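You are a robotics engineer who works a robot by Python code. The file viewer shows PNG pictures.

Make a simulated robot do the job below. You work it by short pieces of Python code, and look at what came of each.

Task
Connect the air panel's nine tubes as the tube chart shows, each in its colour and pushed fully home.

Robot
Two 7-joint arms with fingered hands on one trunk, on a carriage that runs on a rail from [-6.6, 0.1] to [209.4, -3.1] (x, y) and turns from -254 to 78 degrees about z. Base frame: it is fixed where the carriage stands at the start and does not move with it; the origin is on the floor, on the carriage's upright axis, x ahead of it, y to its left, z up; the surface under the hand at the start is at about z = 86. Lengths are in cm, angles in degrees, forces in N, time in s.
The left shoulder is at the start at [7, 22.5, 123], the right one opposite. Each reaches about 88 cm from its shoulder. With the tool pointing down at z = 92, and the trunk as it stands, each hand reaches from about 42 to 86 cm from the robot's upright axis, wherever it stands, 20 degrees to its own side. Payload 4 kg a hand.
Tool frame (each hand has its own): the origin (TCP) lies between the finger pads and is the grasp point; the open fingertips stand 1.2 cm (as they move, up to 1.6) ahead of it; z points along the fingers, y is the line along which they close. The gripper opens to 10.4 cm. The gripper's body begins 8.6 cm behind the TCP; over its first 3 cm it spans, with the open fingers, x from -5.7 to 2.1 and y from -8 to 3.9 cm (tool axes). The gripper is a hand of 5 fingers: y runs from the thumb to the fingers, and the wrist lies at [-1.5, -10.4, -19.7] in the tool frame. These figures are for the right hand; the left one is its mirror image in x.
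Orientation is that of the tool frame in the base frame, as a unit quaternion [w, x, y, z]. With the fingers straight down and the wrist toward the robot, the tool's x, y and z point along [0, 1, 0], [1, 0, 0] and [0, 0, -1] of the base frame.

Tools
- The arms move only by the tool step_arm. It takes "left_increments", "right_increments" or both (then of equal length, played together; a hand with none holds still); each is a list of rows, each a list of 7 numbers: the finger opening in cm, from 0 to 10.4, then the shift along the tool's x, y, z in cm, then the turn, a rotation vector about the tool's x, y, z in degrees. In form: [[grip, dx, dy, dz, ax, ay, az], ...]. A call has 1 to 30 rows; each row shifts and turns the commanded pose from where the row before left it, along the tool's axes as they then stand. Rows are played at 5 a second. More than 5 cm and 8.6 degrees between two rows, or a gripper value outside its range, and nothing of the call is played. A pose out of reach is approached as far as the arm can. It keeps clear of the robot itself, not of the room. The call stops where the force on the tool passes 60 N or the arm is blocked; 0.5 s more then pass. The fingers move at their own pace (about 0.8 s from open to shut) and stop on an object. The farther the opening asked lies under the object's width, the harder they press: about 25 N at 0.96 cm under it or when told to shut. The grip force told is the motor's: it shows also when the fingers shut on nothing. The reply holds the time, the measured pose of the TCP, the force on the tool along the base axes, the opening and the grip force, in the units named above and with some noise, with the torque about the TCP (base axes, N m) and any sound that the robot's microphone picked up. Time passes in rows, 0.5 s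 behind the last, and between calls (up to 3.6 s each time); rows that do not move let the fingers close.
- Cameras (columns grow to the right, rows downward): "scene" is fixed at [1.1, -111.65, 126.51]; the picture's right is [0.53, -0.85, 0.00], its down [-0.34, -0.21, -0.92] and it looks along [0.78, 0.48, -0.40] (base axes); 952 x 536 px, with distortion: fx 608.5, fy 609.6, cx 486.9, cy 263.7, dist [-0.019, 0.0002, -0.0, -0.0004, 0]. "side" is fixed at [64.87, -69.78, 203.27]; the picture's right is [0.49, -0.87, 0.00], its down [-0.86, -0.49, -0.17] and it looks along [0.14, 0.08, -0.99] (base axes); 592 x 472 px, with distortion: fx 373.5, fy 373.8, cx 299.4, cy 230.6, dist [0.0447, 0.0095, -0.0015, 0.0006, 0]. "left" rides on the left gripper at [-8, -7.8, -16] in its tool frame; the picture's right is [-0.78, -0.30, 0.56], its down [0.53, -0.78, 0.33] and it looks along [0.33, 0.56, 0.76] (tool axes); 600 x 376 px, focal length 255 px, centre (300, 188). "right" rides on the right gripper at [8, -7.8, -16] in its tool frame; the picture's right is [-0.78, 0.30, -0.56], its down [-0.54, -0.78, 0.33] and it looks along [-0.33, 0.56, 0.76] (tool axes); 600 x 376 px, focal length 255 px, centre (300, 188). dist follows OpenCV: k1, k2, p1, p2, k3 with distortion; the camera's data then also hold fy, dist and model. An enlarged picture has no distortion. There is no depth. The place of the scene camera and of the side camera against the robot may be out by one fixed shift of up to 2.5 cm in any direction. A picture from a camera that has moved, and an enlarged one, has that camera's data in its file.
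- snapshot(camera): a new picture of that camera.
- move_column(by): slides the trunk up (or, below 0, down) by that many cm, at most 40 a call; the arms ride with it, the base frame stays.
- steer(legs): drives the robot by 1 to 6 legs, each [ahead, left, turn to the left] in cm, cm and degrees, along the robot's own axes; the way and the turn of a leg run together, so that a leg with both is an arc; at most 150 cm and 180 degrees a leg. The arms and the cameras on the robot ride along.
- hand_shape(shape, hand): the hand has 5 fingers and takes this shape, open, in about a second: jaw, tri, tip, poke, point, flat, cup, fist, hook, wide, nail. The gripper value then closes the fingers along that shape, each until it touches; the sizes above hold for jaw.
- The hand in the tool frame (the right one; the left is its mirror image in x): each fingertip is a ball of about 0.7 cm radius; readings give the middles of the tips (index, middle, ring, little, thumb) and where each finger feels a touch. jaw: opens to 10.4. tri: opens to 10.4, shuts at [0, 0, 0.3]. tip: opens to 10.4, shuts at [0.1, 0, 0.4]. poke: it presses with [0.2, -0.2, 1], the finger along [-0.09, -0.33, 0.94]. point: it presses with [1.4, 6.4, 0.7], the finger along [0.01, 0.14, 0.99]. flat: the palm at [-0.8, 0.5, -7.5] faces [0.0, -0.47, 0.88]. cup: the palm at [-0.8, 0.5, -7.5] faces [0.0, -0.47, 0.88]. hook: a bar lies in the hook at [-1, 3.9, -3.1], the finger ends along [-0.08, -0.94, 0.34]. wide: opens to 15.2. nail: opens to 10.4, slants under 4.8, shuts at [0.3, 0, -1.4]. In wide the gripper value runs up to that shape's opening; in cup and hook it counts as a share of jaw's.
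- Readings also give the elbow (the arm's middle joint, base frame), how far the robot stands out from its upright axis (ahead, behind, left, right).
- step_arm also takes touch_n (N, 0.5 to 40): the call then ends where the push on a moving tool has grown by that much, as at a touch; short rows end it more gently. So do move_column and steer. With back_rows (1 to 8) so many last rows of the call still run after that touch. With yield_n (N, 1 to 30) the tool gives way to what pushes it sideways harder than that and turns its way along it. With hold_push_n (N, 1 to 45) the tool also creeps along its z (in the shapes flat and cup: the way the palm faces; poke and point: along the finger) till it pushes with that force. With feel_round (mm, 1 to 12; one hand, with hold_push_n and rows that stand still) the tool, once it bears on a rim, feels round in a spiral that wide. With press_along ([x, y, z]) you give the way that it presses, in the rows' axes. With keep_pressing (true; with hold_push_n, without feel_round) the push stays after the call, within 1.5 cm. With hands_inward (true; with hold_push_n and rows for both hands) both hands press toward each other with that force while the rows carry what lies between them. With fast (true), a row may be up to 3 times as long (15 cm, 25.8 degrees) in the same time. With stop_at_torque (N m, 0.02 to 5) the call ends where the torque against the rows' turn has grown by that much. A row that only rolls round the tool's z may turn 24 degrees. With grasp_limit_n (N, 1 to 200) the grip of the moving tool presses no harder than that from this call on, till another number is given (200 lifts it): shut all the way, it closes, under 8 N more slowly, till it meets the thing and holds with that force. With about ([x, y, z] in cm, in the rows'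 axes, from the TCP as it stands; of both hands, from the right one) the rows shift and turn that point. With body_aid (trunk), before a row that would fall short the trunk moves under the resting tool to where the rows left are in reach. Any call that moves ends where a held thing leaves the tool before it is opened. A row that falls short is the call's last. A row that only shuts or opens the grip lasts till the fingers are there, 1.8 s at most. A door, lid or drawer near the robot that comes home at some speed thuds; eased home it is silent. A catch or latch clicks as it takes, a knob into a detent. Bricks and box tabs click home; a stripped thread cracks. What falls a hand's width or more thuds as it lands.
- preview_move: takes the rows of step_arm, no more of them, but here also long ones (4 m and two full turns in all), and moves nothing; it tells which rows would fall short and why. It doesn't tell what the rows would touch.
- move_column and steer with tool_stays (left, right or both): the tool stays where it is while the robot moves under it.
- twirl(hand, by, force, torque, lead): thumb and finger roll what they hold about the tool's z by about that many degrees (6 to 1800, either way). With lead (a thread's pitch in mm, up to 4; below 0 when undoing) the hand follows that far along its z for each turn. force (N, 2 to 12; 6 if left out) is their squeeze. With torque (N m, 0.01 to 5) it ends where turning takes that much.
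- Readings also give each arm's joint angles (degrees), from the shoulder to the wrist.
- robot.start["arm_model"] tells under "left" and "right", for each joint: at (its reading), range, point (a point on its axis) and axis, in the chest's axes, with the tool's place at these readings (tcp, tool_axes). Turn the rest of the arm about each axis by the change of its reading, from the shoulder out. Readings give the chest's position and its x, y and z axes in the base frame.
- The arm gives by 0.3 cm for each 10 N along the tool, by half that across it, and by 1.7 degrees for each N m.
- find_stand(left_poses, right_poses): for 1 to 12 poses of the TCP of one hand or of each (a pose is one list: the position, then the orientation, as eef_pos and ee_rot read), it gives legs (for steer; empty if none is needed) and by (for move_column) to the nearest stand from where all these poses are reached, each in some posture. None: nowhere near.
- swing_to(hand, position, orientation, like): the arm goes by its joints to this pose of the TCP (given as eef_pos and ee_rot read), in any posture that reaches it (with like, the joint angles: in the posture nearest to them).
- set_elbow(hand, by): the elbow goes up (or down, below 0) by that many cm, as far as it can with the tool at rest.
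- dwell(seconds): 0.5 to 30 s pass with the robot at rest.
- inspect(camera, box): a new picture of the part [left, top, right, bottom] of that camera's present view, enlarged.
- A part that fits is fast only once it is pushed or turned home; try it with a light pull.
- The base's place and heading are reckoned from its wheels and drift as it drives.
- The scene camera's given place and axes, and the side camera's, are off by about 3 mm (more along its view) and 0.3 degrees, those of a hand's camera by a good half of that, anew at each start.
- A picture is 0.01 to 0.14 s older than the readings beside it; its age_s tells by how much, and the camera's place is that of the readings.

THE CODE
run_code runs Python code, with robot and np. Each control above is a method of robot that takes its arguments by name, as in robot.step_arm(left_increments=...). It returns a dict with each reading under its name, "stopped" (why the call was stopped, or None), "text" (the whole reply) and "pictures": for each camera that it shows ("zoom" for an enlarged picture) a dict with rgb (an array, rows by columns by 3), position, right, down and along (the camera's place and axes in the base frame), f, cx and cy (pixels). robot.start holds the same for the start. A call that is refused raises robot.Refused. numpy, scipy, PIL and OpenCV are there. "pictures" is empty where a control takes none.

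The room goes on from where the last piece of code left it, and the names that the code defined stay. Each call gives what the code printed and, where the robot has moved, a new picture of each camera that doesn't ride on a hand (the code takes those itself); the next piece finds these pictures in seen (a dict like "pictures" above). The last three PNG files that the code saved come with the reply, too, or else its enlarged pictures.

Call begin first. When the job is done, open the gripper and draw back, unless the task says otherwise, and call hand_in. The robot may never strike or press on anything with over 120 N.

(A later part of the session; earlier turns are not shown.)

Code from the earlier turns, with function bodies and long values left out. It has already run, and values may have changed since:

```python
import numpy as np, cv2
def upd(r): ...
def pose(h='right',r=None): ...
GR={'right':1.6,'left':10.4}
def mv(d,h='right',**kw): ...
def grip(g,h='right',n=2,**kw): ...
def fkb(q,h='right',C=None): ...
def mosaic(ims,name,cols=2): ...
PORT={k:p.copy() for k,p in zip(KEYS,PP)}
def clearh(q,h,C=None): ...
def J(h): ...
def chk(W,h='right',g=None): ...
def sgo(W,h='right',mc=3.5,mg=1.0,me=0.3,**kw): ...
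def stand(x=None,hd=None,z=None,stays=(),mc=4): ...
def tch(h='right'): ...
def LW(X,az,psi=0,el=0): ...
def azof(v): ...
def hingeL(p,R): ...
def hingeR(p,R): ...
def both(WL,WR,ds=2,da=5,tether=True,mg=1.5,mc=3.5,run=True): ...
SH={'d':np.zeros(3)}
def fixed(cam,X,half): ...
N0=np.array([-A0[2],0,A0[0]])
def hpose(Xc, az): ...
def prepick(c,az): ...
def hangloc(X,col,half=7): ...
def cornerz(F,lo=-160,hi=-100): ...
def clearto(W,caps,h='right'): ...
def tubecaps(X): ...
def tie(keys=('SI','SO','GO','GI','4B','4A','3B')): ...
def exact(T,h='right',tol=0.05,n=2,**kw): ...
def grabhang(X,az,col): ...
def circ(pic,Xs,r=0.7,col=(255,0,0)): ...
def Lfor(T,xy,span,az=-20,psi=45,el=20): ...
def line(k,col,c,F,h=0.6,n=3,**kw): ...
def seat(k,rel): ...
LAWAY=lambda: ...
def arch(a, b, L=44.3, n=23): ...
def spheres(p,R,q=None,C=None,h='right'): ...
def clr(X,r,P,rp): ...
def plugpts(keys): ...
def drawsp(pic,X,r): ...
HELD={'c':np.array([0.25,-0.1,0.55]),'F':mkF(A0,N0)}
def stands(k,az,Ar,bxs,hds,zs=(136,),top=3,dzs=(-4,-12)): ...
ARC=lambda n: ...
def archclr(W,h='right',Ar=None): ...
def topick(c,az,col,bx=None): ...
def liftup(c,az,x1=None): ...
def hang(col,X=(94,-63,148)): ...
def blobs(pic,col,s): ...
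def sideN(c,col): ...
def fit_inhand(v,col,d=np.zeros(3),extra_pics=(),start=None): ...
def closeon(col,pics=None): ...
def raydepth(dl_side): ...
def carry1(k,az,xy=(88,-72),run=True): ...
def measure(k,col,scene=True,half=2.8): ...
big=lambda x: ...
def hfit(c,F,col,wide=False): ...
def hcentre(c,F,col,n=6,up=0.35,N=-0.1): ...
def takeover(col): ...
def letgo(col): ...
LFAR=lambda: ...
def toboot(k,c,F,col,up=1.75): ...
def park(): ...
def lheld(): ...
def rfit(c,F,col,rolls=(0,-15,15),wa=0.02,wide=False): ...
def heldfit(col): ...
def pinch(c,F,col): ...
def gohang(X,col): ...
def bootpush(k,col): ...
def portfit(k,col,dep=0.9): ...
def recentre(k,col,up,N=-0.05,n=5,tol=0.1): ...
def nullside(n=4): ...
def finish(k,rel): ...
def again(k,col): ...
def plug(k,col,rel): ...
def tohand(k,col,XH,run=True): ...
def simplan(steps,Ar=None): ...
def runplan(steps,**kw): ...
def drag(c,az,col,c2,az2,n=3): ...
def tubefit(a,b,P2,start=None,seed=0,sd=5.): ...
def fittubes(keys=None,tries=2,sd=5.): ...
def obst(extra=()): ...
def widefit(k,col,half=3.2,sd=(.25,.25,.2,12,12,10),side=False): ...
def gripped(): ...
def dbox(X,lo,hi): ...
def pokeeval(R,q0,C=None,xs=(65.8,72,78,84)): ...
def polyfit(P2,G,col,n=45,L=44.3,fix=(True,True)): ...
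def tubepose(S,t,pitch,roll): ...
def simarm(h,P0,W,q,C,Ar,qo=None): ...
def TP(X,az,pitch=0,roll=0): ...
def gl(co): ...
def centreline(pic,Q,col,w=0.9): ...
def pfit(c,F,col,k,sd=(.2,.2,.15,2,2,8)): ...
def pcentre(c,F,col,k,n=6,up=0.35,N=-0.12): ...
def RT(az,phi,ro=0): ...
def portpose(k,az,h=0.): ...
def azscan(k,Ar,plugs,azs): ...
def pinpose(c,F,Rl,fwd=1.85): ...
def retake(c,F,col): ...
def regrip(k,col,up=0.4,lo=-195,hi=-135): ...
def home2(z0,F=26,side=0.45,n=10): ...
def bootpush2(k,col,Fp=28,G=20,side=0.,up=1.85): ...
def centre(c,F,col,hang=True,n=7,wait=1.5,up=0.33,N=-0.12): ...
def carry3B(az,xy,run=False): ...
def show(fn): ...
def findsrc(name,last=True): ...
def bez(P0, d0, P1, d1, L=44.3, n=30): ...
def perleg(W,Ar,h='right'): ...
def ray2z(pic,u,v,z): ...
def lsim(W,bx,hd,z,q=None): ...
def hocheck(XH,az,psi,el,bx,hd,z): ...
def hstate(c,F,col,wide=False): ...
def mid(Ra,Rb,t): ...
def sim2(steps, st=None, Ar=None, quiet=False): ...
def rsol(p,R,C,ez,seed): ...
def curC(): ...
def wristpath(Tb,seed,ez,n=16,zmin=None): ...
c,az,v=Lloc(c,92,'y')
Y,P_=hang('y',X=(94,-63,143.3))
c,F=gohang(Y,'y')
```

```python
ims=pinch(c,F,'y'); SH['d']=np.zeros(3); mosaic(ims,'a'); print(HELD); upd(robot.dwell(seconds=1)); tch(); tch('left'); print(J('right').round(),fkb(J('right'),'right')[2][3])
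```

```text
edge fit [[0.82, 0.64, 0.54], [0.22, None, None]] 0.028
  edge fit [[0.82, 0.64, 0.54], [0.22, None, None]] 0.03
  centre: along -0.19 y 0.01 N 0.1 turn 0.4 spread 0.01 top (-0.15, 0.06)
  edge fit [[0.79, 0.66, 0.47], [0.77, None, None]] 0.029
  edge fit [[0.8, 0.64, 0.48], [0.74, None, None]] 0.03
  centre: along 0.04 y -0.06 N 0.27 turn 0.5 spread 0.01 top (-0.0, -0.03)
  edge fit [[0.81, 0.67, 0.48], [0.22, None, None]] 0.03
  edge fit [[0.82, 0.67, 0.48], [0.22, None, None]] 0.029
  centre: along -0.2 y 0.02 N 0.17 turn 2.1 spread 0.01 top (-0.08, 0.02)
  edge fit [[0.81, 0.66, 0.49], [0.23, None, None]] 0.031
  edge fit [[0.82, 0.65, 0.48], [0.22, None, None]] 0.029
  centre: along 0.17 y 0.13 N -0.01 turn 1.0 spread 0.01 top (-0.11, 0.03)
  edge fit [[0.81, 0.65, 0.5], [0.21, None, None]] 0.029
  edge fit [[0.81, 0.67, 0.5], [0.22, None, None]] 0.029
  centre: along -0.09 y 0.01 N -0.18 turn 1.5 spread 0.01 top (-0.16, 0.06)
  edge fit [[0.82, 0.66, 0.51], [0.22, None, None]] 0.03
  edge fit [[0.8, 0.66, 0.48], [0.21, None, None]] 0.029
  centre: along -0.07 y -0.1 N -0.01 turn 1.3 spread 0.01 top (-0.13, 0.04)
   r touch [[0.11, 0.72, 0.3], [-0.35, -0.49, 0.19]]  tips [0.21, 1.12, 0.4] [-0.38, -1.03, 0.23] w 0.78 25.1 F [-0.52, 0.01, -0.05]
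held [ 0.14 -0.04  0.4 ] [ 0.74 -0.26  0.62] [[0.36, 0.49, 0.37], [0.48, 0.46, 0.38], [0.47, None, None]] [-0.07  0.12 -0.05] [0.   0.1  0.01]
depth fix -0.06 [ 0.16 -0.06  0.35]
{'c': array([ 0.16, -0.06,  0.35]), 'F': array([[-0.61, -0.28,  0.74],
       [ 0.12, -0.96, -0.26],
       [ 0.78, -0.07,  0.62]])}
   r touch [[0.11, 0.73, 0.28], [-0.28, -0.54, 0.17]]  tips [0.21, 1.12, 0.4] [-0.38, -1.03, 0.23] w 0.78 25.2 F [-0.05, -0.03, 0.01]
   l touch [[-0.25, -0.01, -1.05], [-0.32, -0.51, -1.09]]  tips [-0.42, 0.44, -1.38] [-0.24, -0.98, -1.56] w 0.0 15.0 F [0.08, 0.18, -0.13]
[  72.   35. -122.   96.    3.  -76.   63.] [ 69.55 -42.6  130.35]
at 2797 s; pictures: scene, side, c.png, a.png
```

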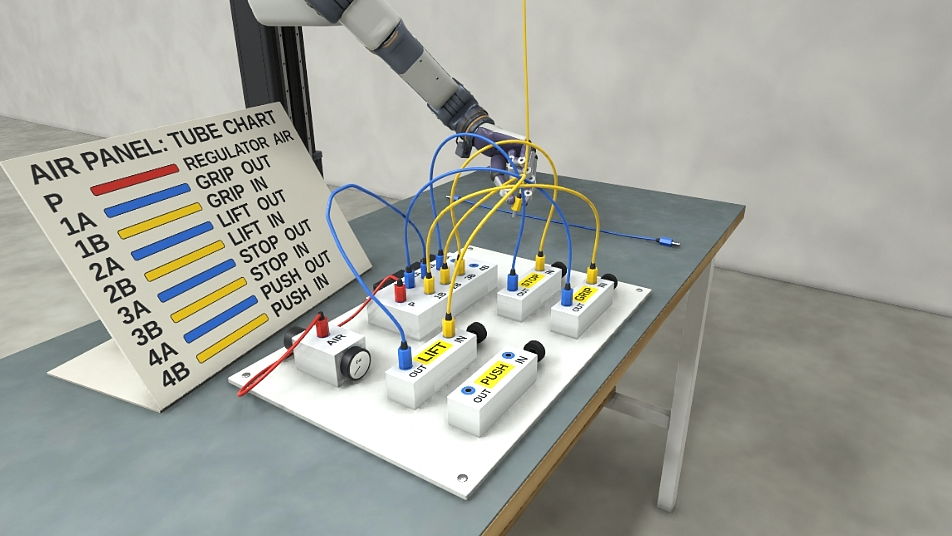

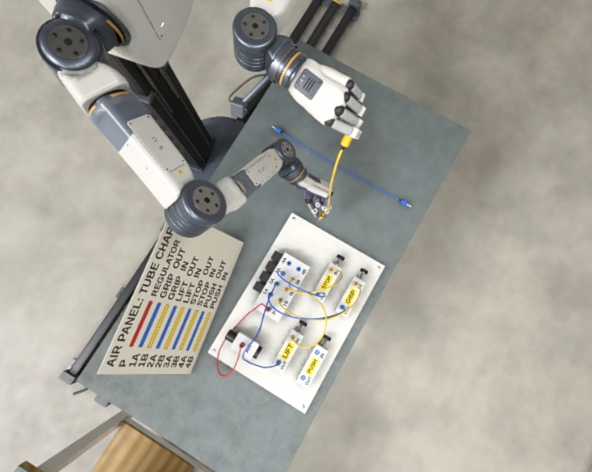

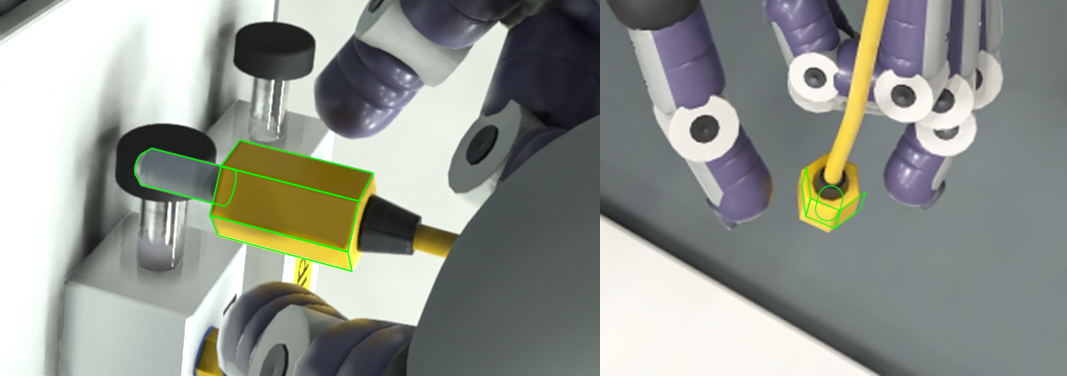

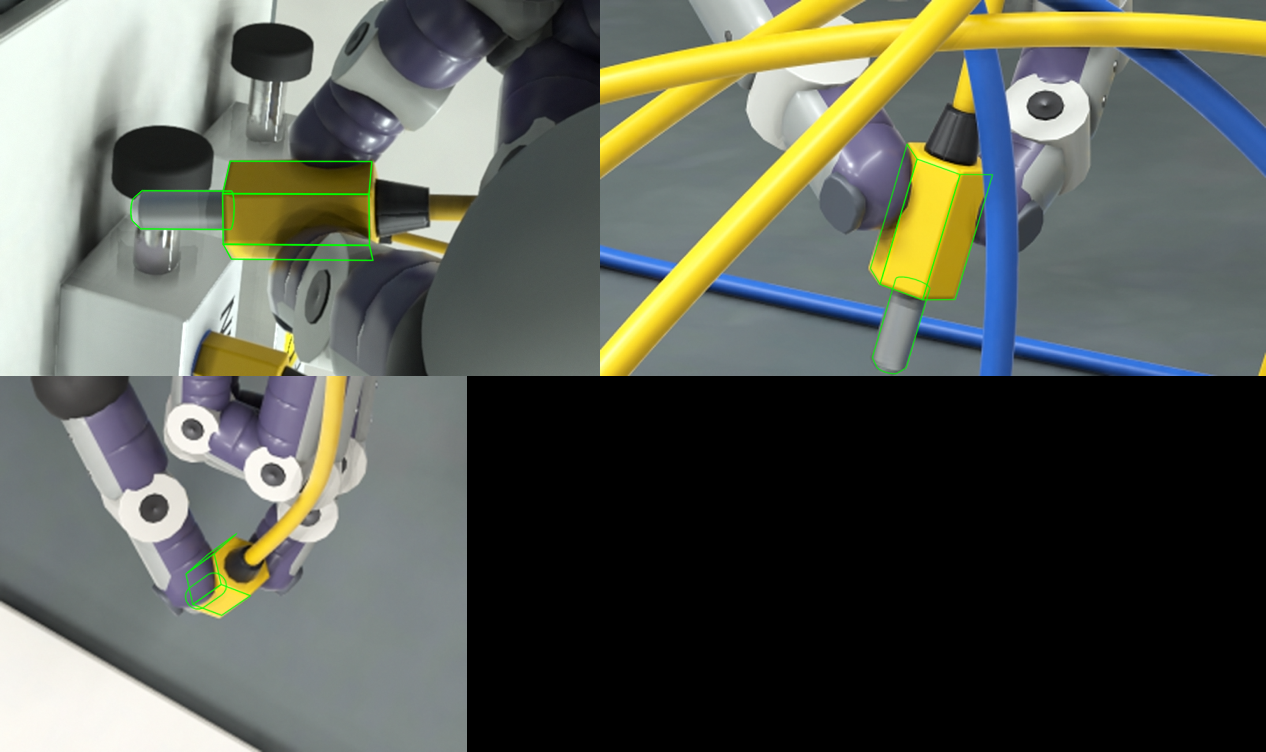

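```python
grip(1.4,n=3); grip(2.6,n=3); upd(robot.dwell(seconds=7))
print(findsrc('centre')[1])
ims=pinch(c,F,'y'); mosaic(ims,'a'); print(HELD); upd(robot.dwell(seconds=1)); tch(); tch('left')
```

```text
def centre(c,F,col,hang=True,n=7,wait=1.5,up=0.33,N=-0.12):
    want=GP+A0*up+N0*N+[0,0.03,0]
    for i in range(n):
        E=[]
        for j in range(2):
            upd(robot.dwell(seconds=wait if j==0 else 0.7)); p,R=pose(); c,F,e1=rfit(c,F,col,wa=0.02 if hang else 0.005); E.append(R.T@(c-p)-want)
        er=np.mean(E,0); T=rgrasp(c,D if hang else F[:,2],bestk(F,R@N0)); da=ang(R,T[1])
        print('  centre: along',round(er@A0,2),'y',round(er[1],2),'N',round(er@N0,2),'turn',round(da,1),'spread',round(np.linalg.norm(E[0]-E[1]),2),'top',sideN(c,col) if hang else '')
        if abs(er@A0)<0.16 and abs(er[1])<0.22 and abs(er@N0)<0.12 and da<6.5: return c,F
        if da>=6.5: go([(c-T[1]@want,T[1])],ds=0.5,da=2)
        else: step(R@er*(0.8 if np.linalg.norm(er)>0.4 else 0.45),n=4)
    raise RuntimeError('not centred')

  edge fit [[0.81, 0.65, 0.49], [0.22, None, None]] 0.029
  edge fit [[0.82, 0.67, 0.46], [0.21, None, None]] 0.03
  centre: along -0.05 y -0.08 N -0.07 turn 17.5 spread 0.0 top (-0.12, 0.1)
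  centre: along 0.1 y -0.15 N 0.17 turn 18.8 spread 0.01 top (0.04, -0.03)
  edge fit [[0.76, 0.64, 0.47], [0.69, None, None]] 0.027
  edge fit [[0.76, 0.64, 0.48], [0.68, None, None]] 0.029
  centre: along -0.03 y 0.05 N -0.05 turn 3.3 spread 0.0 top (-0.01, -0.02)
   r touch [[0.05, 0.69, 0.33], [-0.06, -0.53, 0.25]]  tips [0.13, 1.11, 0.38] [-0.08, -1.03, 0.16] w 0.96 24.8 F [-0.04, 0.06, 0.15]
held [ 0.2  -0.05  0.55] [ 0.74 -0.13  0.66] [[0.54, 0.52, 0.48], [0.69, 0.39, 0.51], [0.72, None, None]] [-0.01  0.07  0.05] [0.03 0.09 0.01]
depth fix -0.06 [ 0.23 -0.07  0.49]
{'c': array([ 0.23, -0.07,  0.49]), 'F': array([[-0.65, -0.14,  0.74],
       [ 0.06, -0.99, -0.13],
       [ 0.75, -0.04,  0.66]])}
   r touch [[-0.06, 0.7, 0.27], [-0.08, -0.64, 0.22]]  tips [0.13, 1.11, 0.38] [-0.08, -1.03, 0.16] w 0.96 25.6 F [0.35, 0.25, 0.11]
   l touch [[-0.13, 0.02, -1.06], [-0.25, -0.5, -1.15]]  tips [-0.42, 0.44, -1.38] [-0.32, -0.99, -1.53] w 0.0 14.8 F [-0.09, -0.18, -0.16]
at 2825 s; pictures: scene, side, c.png, a.png
```

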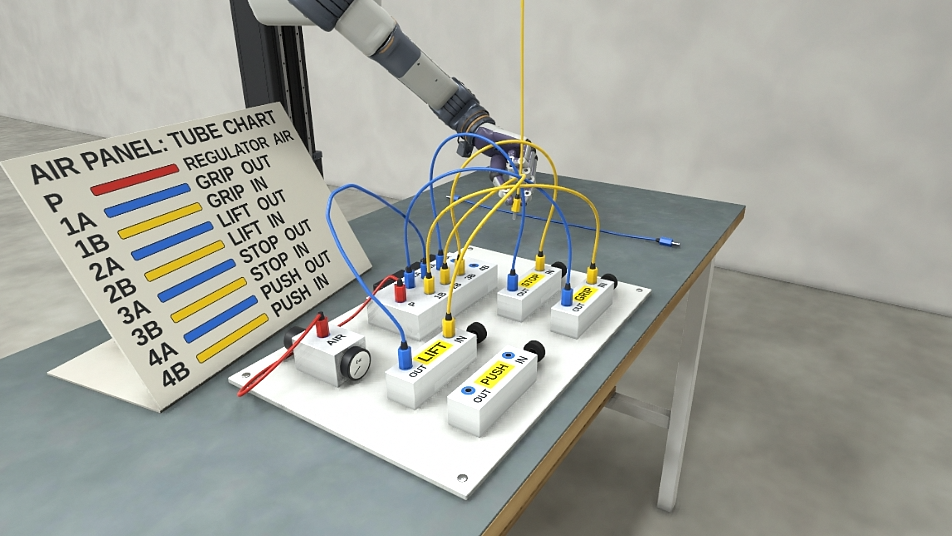

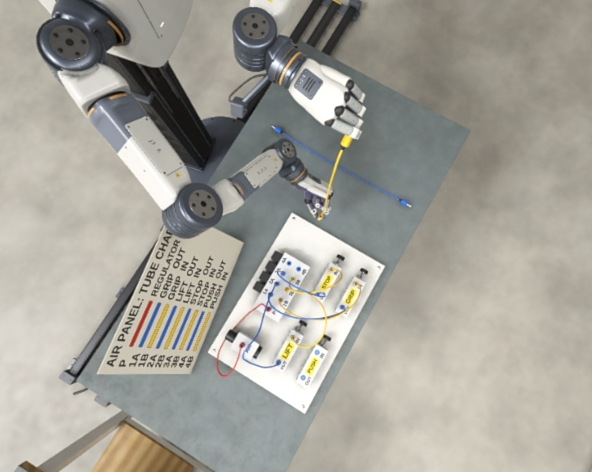

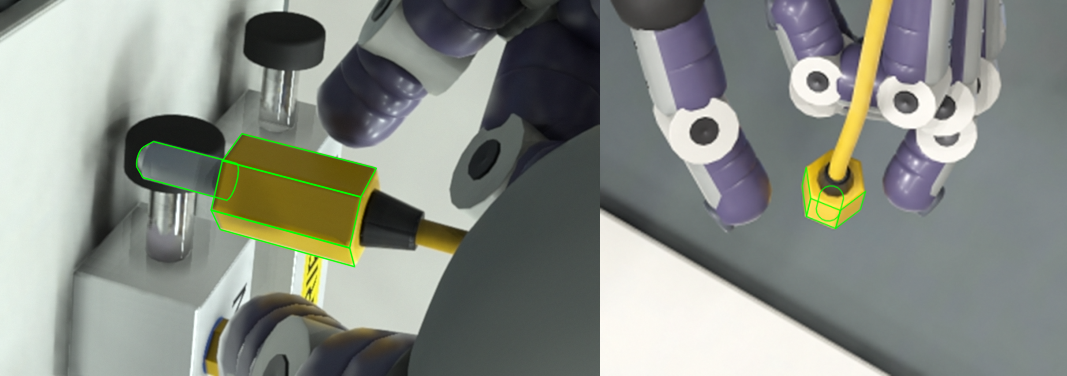

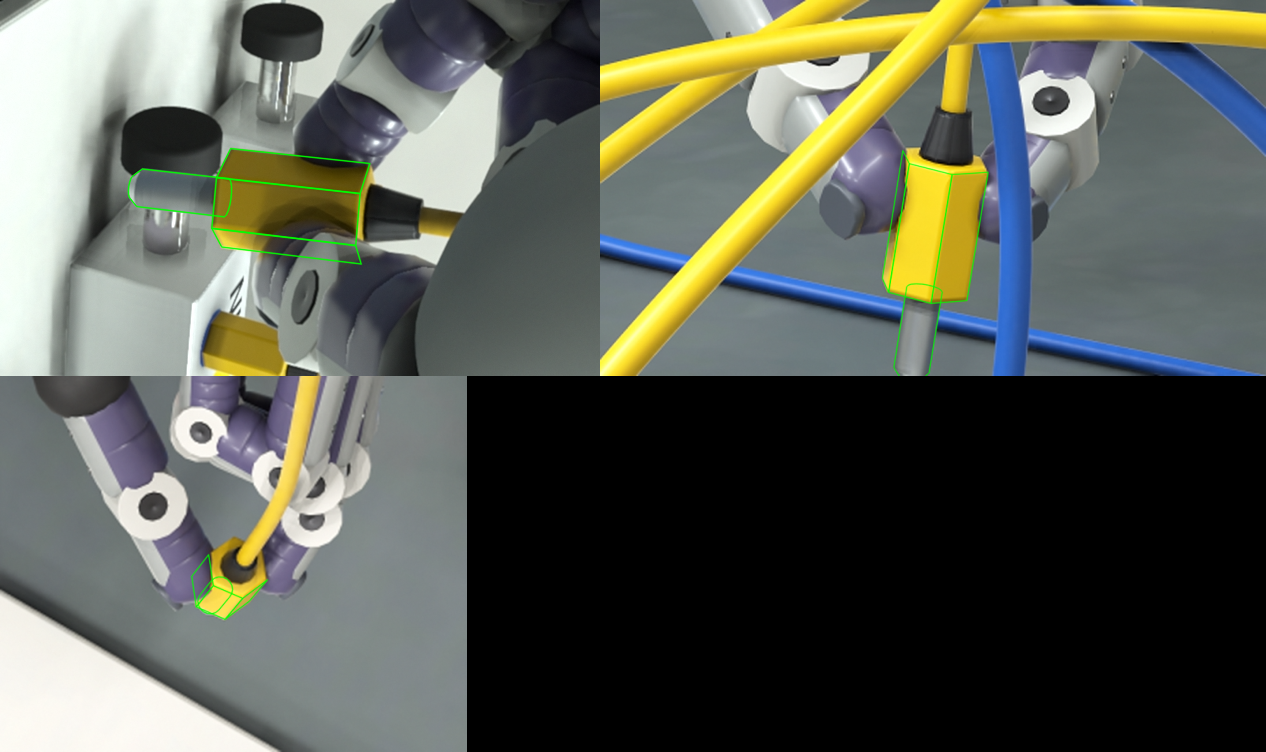

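```python
p,R=pose(); c=p+R@HELD['c']
STP=[(LW((94.5,-63,146),-6,45,27),hpose(c+[0,-1,4],-146)),(LW((96,-62,154),0,45,30),hpose((88,-68,118),-145)),('stand',62,-80,140,()),(LW((64,-62,150),5,45,30),hpose((50,-74,118),-115)),('stand',46,-56,135,('left','right'))]
st1=sim2(STP)
def run2(steps,ds=1.5,da=4):
    for s_ in steps:
        if isinstance(s_[0],str): stand(*s_[1:4],stays=s_[4])
        else: both([s_[0]],[s_[1]],tether=False,ds=ds,da=da)
        if GR['right']==0 and not gripped(): tch(); raise RuntimeError('right lost plug')
        if GR['left']==0 and not lheld(): tch('left'); raise RuntimeError('left lost plug')
ok=all(m['chart']>4 and m['gap']>2 and m['err']>-0.3 and m['aR']>2 for m in st1['m']); print(ok)
if ok: run2(STP[:2]); tch(); tch('left')
```

```text
g chart 12.8 aR 14.5 aL 40.8 plugs 14.4 gap 13.7 q6 76.5 mR 30.3 mL 16.8 err 0.0 span 43.4 L [106, -6, -86, 87, 23, -81, 59] R [71, 41, -116, 102, -3, -77, 64] c [88.0, -64.0, 100.0] top [95.0, -64.0, 145.0]
g chart 13.7 aR 14.7 aL 43.3 plugs 15.8 gap 12.2 q6 77.0 mR 31.0 mL 14.8 err 0.0 span 41.5 L [114, -8, -81, 80, 31, -87, 51] R [91, 48, -108, 113, 18, -77, 46] c [88.0, -68.0, 118.0] top [97.0, -63.0, 153.0]
S chart 16.0 aR 5.4 aL 40.0 plugs 22.8 gap 12.2 q6 77.0 mR 31.0 mL 14.8 err 0.0 span 32.7 L [114, -8, -81, 80, 31, -87, 51] R [91, 48, -108, 113, 18, -77, 46] c [46.0, -67.0, 118.0] top [55.0, -62.0, 153.0]
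g chart 16.1 aR 8.3 aL 36.0 plugs 23.1 gap 12.1 q6 33.7 mR 32.0 mL 16.8 err 0.0 span 32.5 L [111, 5, -85, 94, 28, -90, 54] R [95, 51, -112, 100, 20, -34, 28] c [50.0, -74.0, 118.0] top [65.0, -63.0, 149.0]
S chart 18.1 aR 10.7 aL 36.0 plugs 24.0 gap 14.2 q6 33.7 mR 30.7 mL 22.2 err 0.0 span 32.0 L [112, -1, -79, 81, 35, -64, 41] R [101, 67, -110, 113, 25, -56, 29] c [50.0, -74.0, 118.0] top [65.0, -63.0, 149.0]
True
   r touch [[0.03, 0.75, 0.31], [-0.13, -0.61, 0.23]]  tips [0.09, 1.08, 0.28] [-0.08, -1.03, 0.16] w 0.96 25.4 F [0.6, 0.0, -0.6]
   l touch [[-0.27, 0.11, -1.02], [-0.3, -0.49, -1.08]]  tips [-0.39, 0.39, -1.41] [-0.19, -1.02, -1.56] w 0.0 14.9 F [0.7, -0.1, -0.4]
at 2829 s; pictures: scene, side
```

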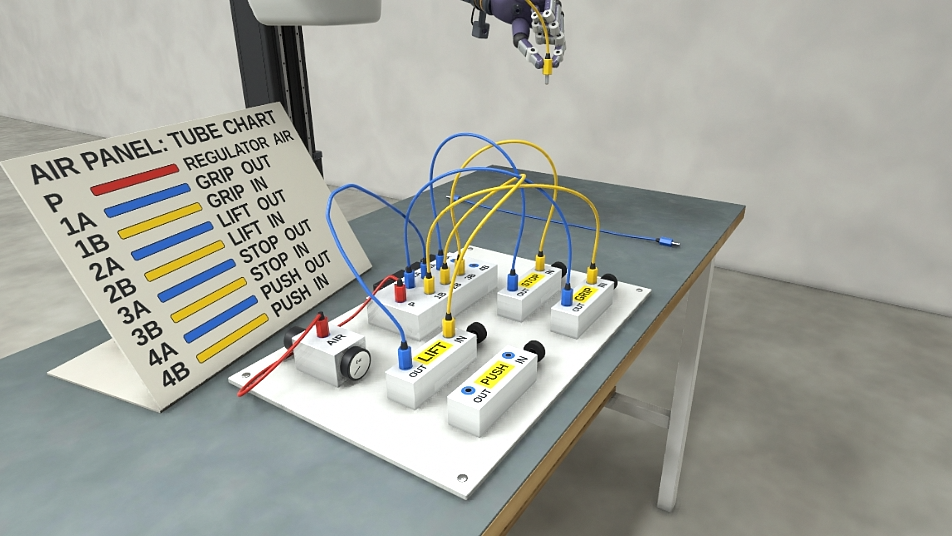

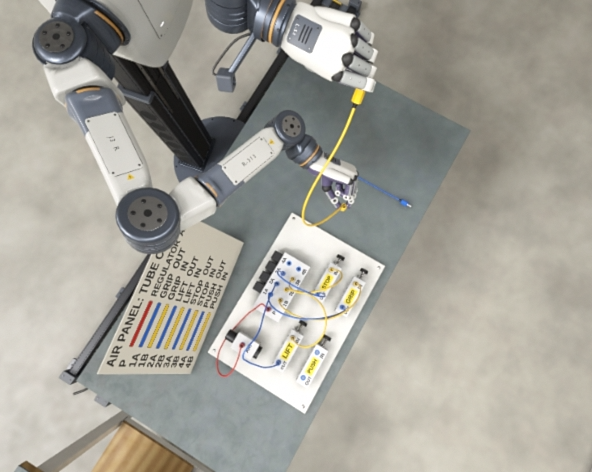

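```python
STP2=[(LW((98,-62,158),0,45,33),None),('stand',62,-80,140,()),(LW((67,-62,154),5,45,33),hpose((50,-74,118),-115)),('stand',46,-56,136,('left','right'))]
st1=sim2(STP2); ok=all(m['chart']>4 and m['gap']>2 and m['err']>-0.3 and m['aR']>2 and m['mL']>5 for m in st1['m']); print(ok)
if ok: run2(STP2); tch(); tch('left'); print(J('right').round(),J('left').round())
```

```text
g chart 22.0 aR 18.5 aL 50.1 plugs 27.0 gap 13.2 q6 76.5 mR 30.9 mL 16.3 err 0.0 span 36.6 L [123, -5, -85, 79, 40, -82, 49] R [92, 48, -109, 113, 18, -77, 46] c [88.0, -68.0, 118.0] top [99.0, -63.0, 157.0]
S chart 16.1 aR 5.6 aL 44.0 plugs 23.0 gap 15.8 q6 76.5 mR 30.9 mL 17.6 err 0.0 span 36.6 L [123, -5, -85, 79, 40, -82, 49] R [92, 48, -109, 113, 18, -77, 46] c [46.0, -67.0, 118.0] top [57.0, -62.0, 157.0]
g chart 16.2 aR 8.5 aL 40.0 plugs 23.3 gap 15.8 q6 33.6 mR 31.9 mL 19.7 err 0.0 span 36.5 L [120, 9, -89, 94, 37, -85, 53] R [96, 51, -113, 100, 20, -34, 28] c [50.0, -74.0, 118.0] top [68.0, -63.0, 153.0]
S chart 18.7 aR 10.7 aL 40.0 plugs 24.0 gap 18.4 q6 33.6 mR 30.9 mL 25.3 err 0.0 span 36.5 L [119, 2, -84, 78, 43, -58, 38] R [100, 67, -111, 113, 23, -55, 31] c [50.0, -74.0, 118.0] top [68.0, -63.0, 153.0]
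True
   r touch [[0.05, 0.65, 0.31], [-0.1, -0.5, 0.23]]  tips [0.09, 1.08, 0.28] [-0.18, -1.02, 0.22] w 0.95 25.1 F [-0.5, 0.4, -0.9]
   l touch [[-0.28, 0.05, -0.84], [-0.37, -0.42, -1.21]]  tips [-0.37, 0.41, -1.42] [-0.26, -0.98, -1.54] w 0.0 14.8 F [-0.5, -0.1, 0.1]
[  96.   66. -108.  112.   22.  -55.   30.] [117.   3. -83.  79.  41. -59.  38.]
at 2845 s; pictures: scene, side
```

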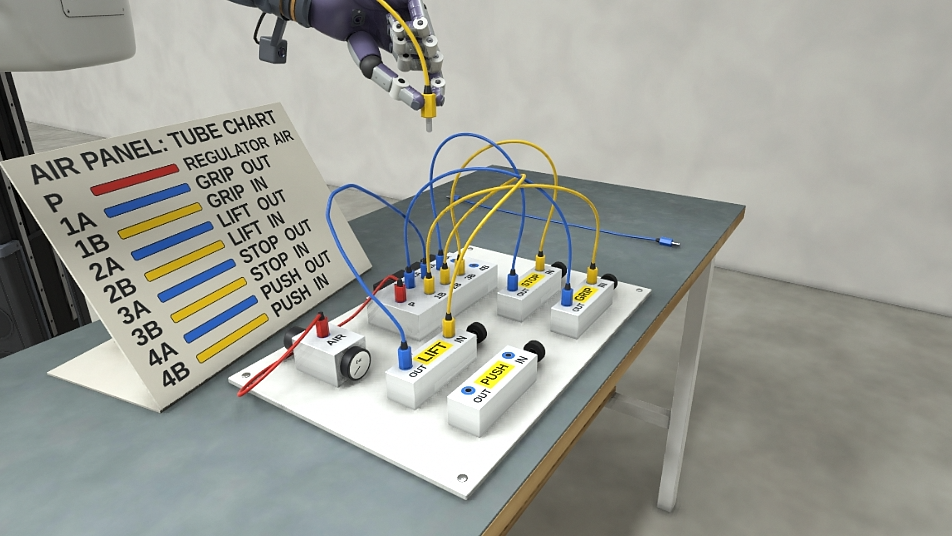

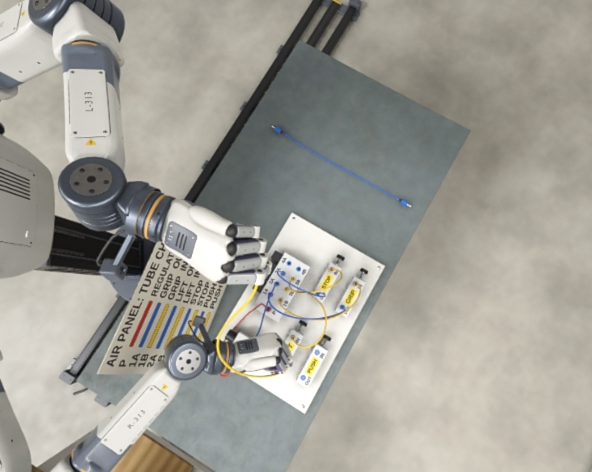

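```python
TL=Lfor(pose(),(66,-67),41.5,15,45,38); print(TL[0],chk([TL],'left')); sgo([TL],'left',ds=1.0); tch(); tch('left')
a1=fixed('side',[52,-70,132],22)
Tb=hpose((50,-81,117),-62)
P,Qs,e=wristpath(Tb,[90,64,-107,76,-28,38,47],136)
print([round(float(np.linalg.norm(hingeL(*pose('left'))-hingeR(*t))),1) for t in P], chk(P))
for (p_,R_),q in list(zip(P,Qs))[3::4]:
    X_,r_=spheres(p_,R_,q); print(q.round().tolist(),p_.round(1),'axis',(R_@HELD['F'][:,2]).round(2),'az',round(azof(R_@N0)),round(clr(X_,r_,obst(),0.2),1))
```

```text
[ 66.98 -67.86 160.85] {'chart': 34.3, 'err': 0.0, 'gap': 19.6, 'low': 130.5, 'jm': 6.9, 'q': [124, -16, -83, 44, 47, -59, 23], 'pv': 'every row is in reach'}
   r touch [[-0.03, 0.73, 0.25], [-0.14, -0.66, 0.22]]  tips [0.09, 1.08, 0.28] [-0.18, -1.02, 0.22] w 0.95 24.9 F [-0.4, 0.2, 0.0]
   l touch [[-0.37, 0.03, -0.9], [-0.25, -0.54, -1.16]]  tips [-0.37, 0.41, -1.42] [-0.26, -0.98, -1.54] w 0.0 15.3 F [-0.4, 0.3, 0.8]
[41.6, 41.8, 41.9, 42.1, 42.2, 42.4, 42.5, 42.7, 42.8, 43.0, 43.1, 43.3, 43.4, 43.6, 43.7, 43.9] {'chart': 18.7, 'err': 0.0, 'gap': 23.0, 'low': 119.6, 'jm': 19.2, 'q': [107, 63, -128, 72, -4, 36, 38], 'pv': 'every row is in reach'}
[98.0, 72.0, -112.0, 109.0, 10.0, -32.0, 35.0] [ 50.  -75.7 118.2] axis [ 0.13 -0.05 -0.99] az -102 11.0
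[97.0, 74.0, -113.0, 100.0, -2.0, -9.0, 41.0] [ 50.  -77.4 118. ] axis [ 0.17 -0.06 -0.98] az -89 10.3
[94.0, 72.0, -109.0, 88.0, -13.0, 15.0, 46.0] [ 49.9 -79.1 117.7] axis [ 0.12 -0.04 -0.99] az -75 10.9
[91.0, 66.0, -102.0, 72.0, -25.0, 38.0, 51.0] [ 49.9 -80.8 117.5] axis [-0.  0. -1.] az -62 10.8
at 2848 s; pictures: scene, side, 3654_zoom.png
```

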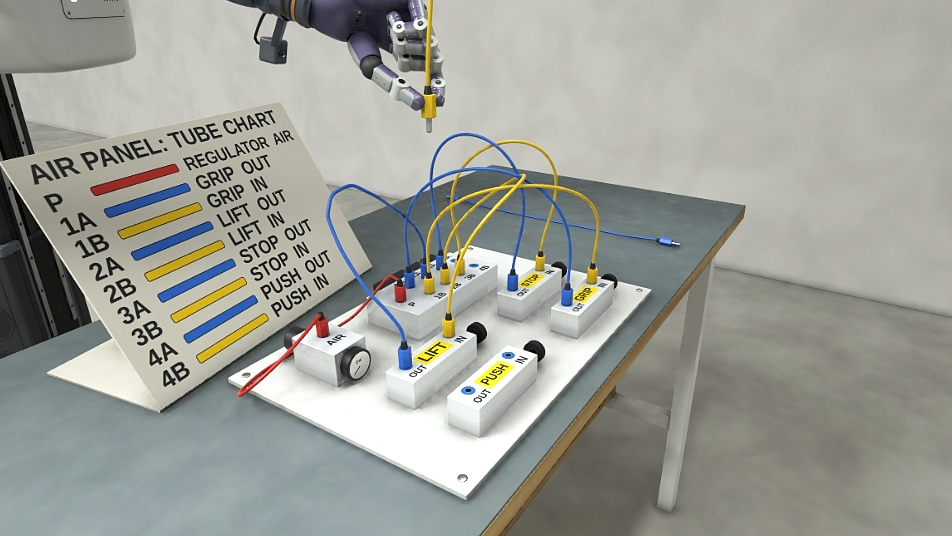

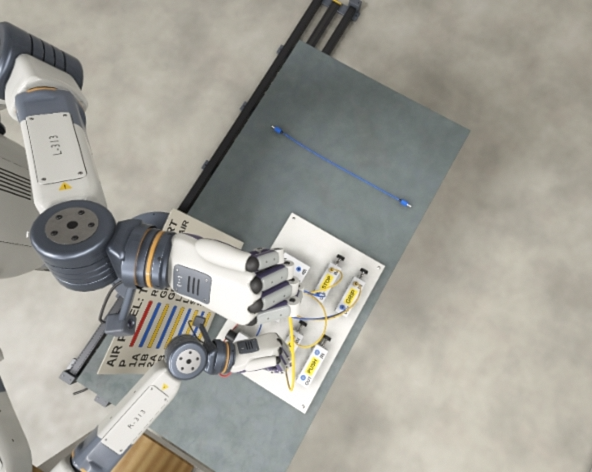

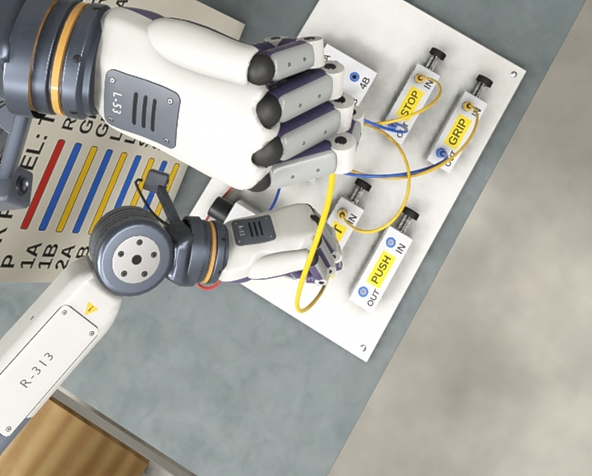

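```python
for i in range(0,16,4):
    WL=[Lfor(t,(66,-67),41.5,15,45,38) for t in P[i:i+4]]
    both(WL,P[i:i+4],tether=False); print(J('right').round())
tch(); tch('left')
az_=-62; T=PORT['PI']-SH['d']
W=[hpose((48,-83.5,106),az_),hpose((50.5,-82.5,98),az_),hpose(T+[0,0,4.6],az_),hpose(T+[0,0,0.6],az_)]
WL=[Lfor(W[0],(65,-67),41.5,15,45,38),Lfor(W[1],(66,-67),41.5,15,45,38),Lfor(W[2],(66,-67),40,15,45,38),Lfor(W[3],(66,-67),42,15,45,38)]
st1=sim2(list(zip(WL,W)))
```

```text
[  92.   73. -106.  109.   11.  -32.   33.]
[  91.   75. -106.  100.    8.   -9.   29.]
[ 104.   71. -123.   88.    6.   15.   30.]
[ 107.   62. -129.   72.   -4.   36.   37.]
   r touch [[0.0, 0.65, 0.34], [-0.16, -0.6, 0.21]]  tips [0.09, 1.08, 0.28] [-0.18, -1.02, 0.22] w 0.92 24.7 F [0.2, 0.3, 0.2]
   l touch [[-0.26, 0.05, -0.91], [-0.25, -0.56, -1.22]]  tips [-0.37, 0.41, -1.42] [-0.26, -0.98, -1.54] w 0.0 14.8 F [0.2, -0.9, -0.1]
g chart 16.5 aR 5.8 aL 31.9 plugs 15.6 gap 24.0 q6 36.8 mR 20.0 mL 9.9 err 0.0 span 41.5 L [116, -10, -96, 68, 35, -63, 48] R [85, 57, -119, 55, 9, 43, 20] c [48.0, -84.0, 106.0] top [66.0, -68.0, 146.0]
g chart 12.8 aR 1.9 aL 25.0 plugs 8.1 gap 21.5 q6 42.2 mR 29.6 mL 13.3 err 0.0 span 41.5 L [110, -8, -101, 73, 27, -65, 56] R [72, 49, -113, 46, 15, 43, 11] c [50.0, -82.0, 98.0] top [67.0, -68.0, 139.0]
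g chart 11.3 aR -0.0 aL 21.5 plugs 5.3 gap 19.3 q6 41.5 mR 34.7 mL 14.4 err 0.0 span 41.0 L [107, -9, -103, 75, 23, -65, 59] R [68, 45, -111, 42, 17, 42, 9] c [53.0, -82.0, 95.0] top [67.0, -68.0, 135.0]
g chart 8.5 aR 0.6 aL 19.7 plugs 2.2 gap 17.3 q6 44.0 mR 27.1 mL 14.3 err 0.0 span 42.0 L [106, -9, -104, 75, 22, -66, 61] R [62, 38, -109, 29, 19, 47, 7] c [53.0, -82.0, 91.0] top [67.0, -68.0, 133.0]
at 2853 s; pictures: scene, side
```

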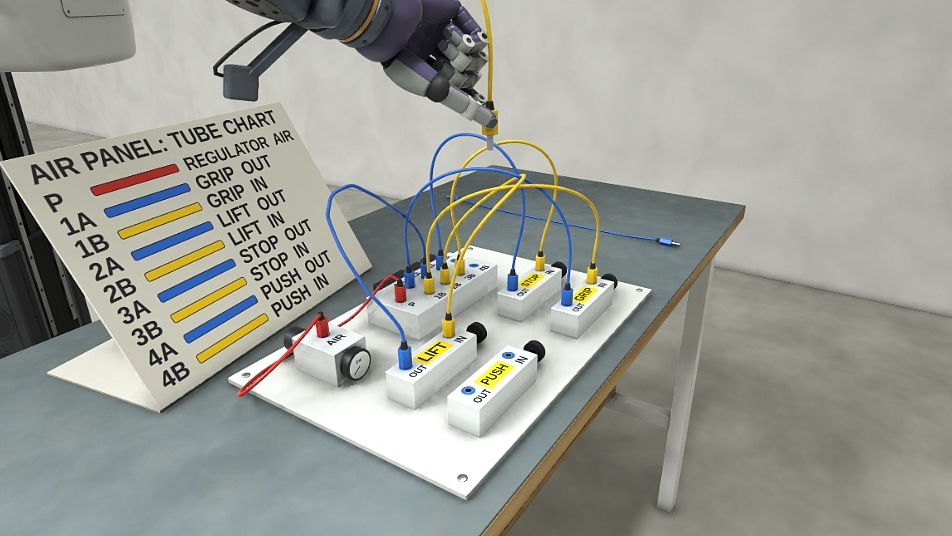

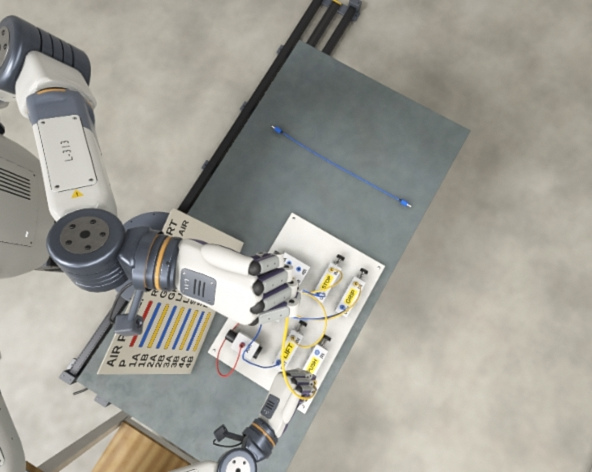

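```python
STP3=[(WL[0],W[0]),('stand',46,-55,132,('left','right')),(WL[1],W[1]),(WL[2],W[2]),(WL[3],W[3])]
st1=sim2(STP3); ok=all(m['chart']>4.5 and m['gap']>2 and m['err']>-0.3 and m['mL']>5 for m in st1['m']); print(ok)
if ok:
    run2(STP3[:-1],ds=1.2,da=3); upd(robot.dwell(seconds=1.5)); tch(); tch('left'); print(J('right').round(),clearh(J('right'),'right'))
    rel,c,F,ims=widefit('PI','y',sd=(.2,.2,.15,6,6,6))
```

```text
g chart 16.5 aR 5.8 aL 31.9 plugs 15.6 gap 24.0 q6 36.8 mR 20.0 mL 9.9 err 0.0 span 41.5 L [116, -10, -96, 68, 35, -63, 48] R [85, 57, -119, 55, 9, 43, 20] c [48.0, -84.0, 106.0] top [66.0, -68.0, 146.0]
S chart 13.6 aR 5.8 aL 31.9 plugs 15.6 gap 23.8 q6 41.4 mR 24.9 mL 9.6 err 0.0 span 41.5 L [119, -13, -93, 61, 40, -61, 42] R [93, 62, -122, 61, 4, 41, 26] c [48.0, -84.0, 106.0] top [66.0, -68.0, 146.0]
g chart 10.9 aR 1.9 aL 25.0 plugs 8.1 gap 23.2 q6 39.3 mR 26.2 mL 10.2 err 0.0 span 41.5 L [114, -11, -97, 68, 32, -62, 51] R [79, 56, -116, 56, 12, 39, 15] c [50.0, -82.0, 98.0] top [67.0, -68.0, 139.0]
g chart 9.5 aR -0.0 aL 21.5 plugs 5.3 gap 21.3 q6 37.1 mR 32.1 mL 12.2 err 0.0 span 41.0 L [111, -11, -99, 71, 28, -63, 54] R [75, 53, -113, 54, 15, 37, 12] c [53.0, -82.0, 95.0] top [67.0, -68.0, 135.0]
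g chart 7.5 aR 0.6 aL 19.7 plugs 2.2 gap 20.1 q6 38.6 mR 35.1 mL 12.2 err 0.0 span 42.0 L [109, -11, -101, 72, 26, -64, 56] R [68, 48, -111, 46, 17, 40, 8] c [53.0, -82.0, 91.0] top [67.0, -68.0, 133.0]
True
   r touch [[-0.04, 0.69, 0.29], [-0.15, -0.52, 0.17]]  tips [0.09, 1.08, 0.28] [-0.18, -1.02, 0.22] w 0.92 25.0 F [-0.03, 0.07, -0.36]
   l touch [[-0.36, -0.02, -0.82], [-0.32, -0.52, -1.19]]  tips [-0.37, 0.41, -1.42] [-0.26, -0.98, -1.54] w 0.0 15.0 F [0.1, 0.05, 0.17]
[  74.   53. -111.   54.   11.   37.   14.] 9.55000278336062
PI tip-port [-0.16  0.25  2.03] axis [-0.03 -0.02 -1.  ] in-hand [0.35 0.05 0.39] [ 0.73 -0.16  0.66] [-0.65  0.1   0.75] [[0.56, 0.51, 0.47], [0.8, 0.65, 0.44]] ['PI']
at 2864 s; pictures: scene, side, 3669_zoom.png, 3670_zoom.png
```

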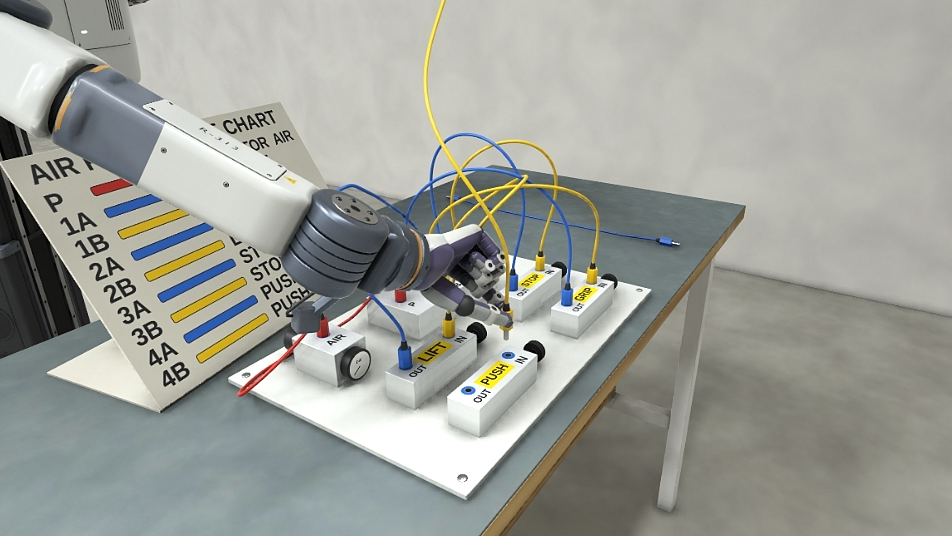

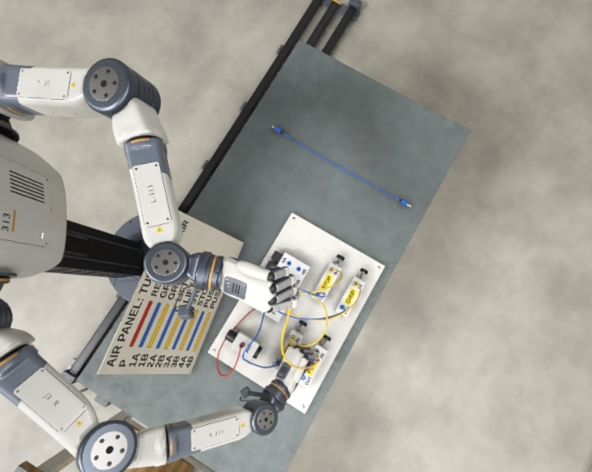

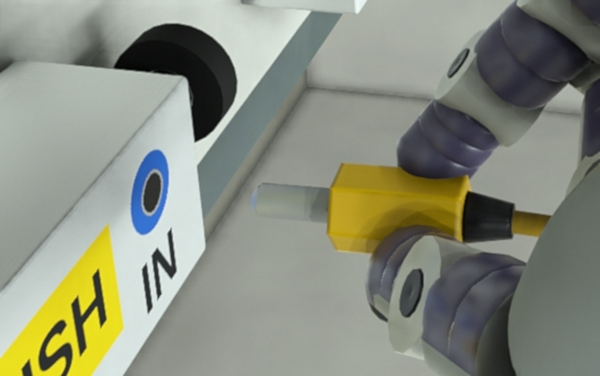

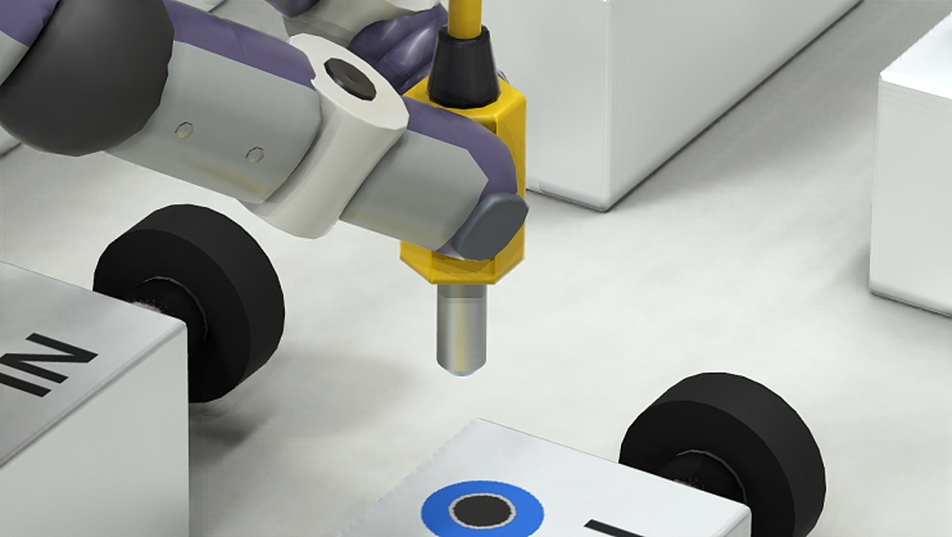

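```python
mv([0,0,-2.0],'left')
rel,c,F,ims=line('PI','y',c,F); tch()
```

```text
PI tip-port [-0.35  0.15  0.78] axis [ 0.01  0.   -1.  ] rings ['PI'] d [-0.27  0.25 -0.16] t 0.26 lat -0.12 margin 3.7 in-hand [ 0.11 -0.03  0.33] [ 0.73 -0.16  0.66] [[0.48, 0.56, 0.45]]
PI tip-port [ 0.37 -0.34  0.46] axis [-0. -0. -1.] rings ['PI'] d [ 0.1  -0.02 -0.15] t 0.1 lat 0.0 margin 40.5 in-hand [ 0.27 -0.01  0.43] [ 0.73 -0.16  0.66] [[0.49, 0.56, 0.45]]
PI tip-port [ 0.03 -0.01  0.57] axis [-0. -0. -1.] rings ['PI'] d [ 0.07 -0.03 -0.17] t 0.04 lat 0.0 margin 37.8 in-hand [0.18 0.08 0.34] [ 0.73 -0.16  0.66] [[0.51, 0.55, 0.47]]
   r touch [[0.01, 0.62, 0.3], [-0.22, -0.57, 0.22]]  tips [0.09, 1.08, 0.28] [-0.18, -1.02, 0.22] w 0.92 24.5 F [-0.12, -0.26, 0.01]
at 2873 s; pictures: scene, side, 3682_zoom.png, 3686_zoom.png, 3687_zoom.png
```

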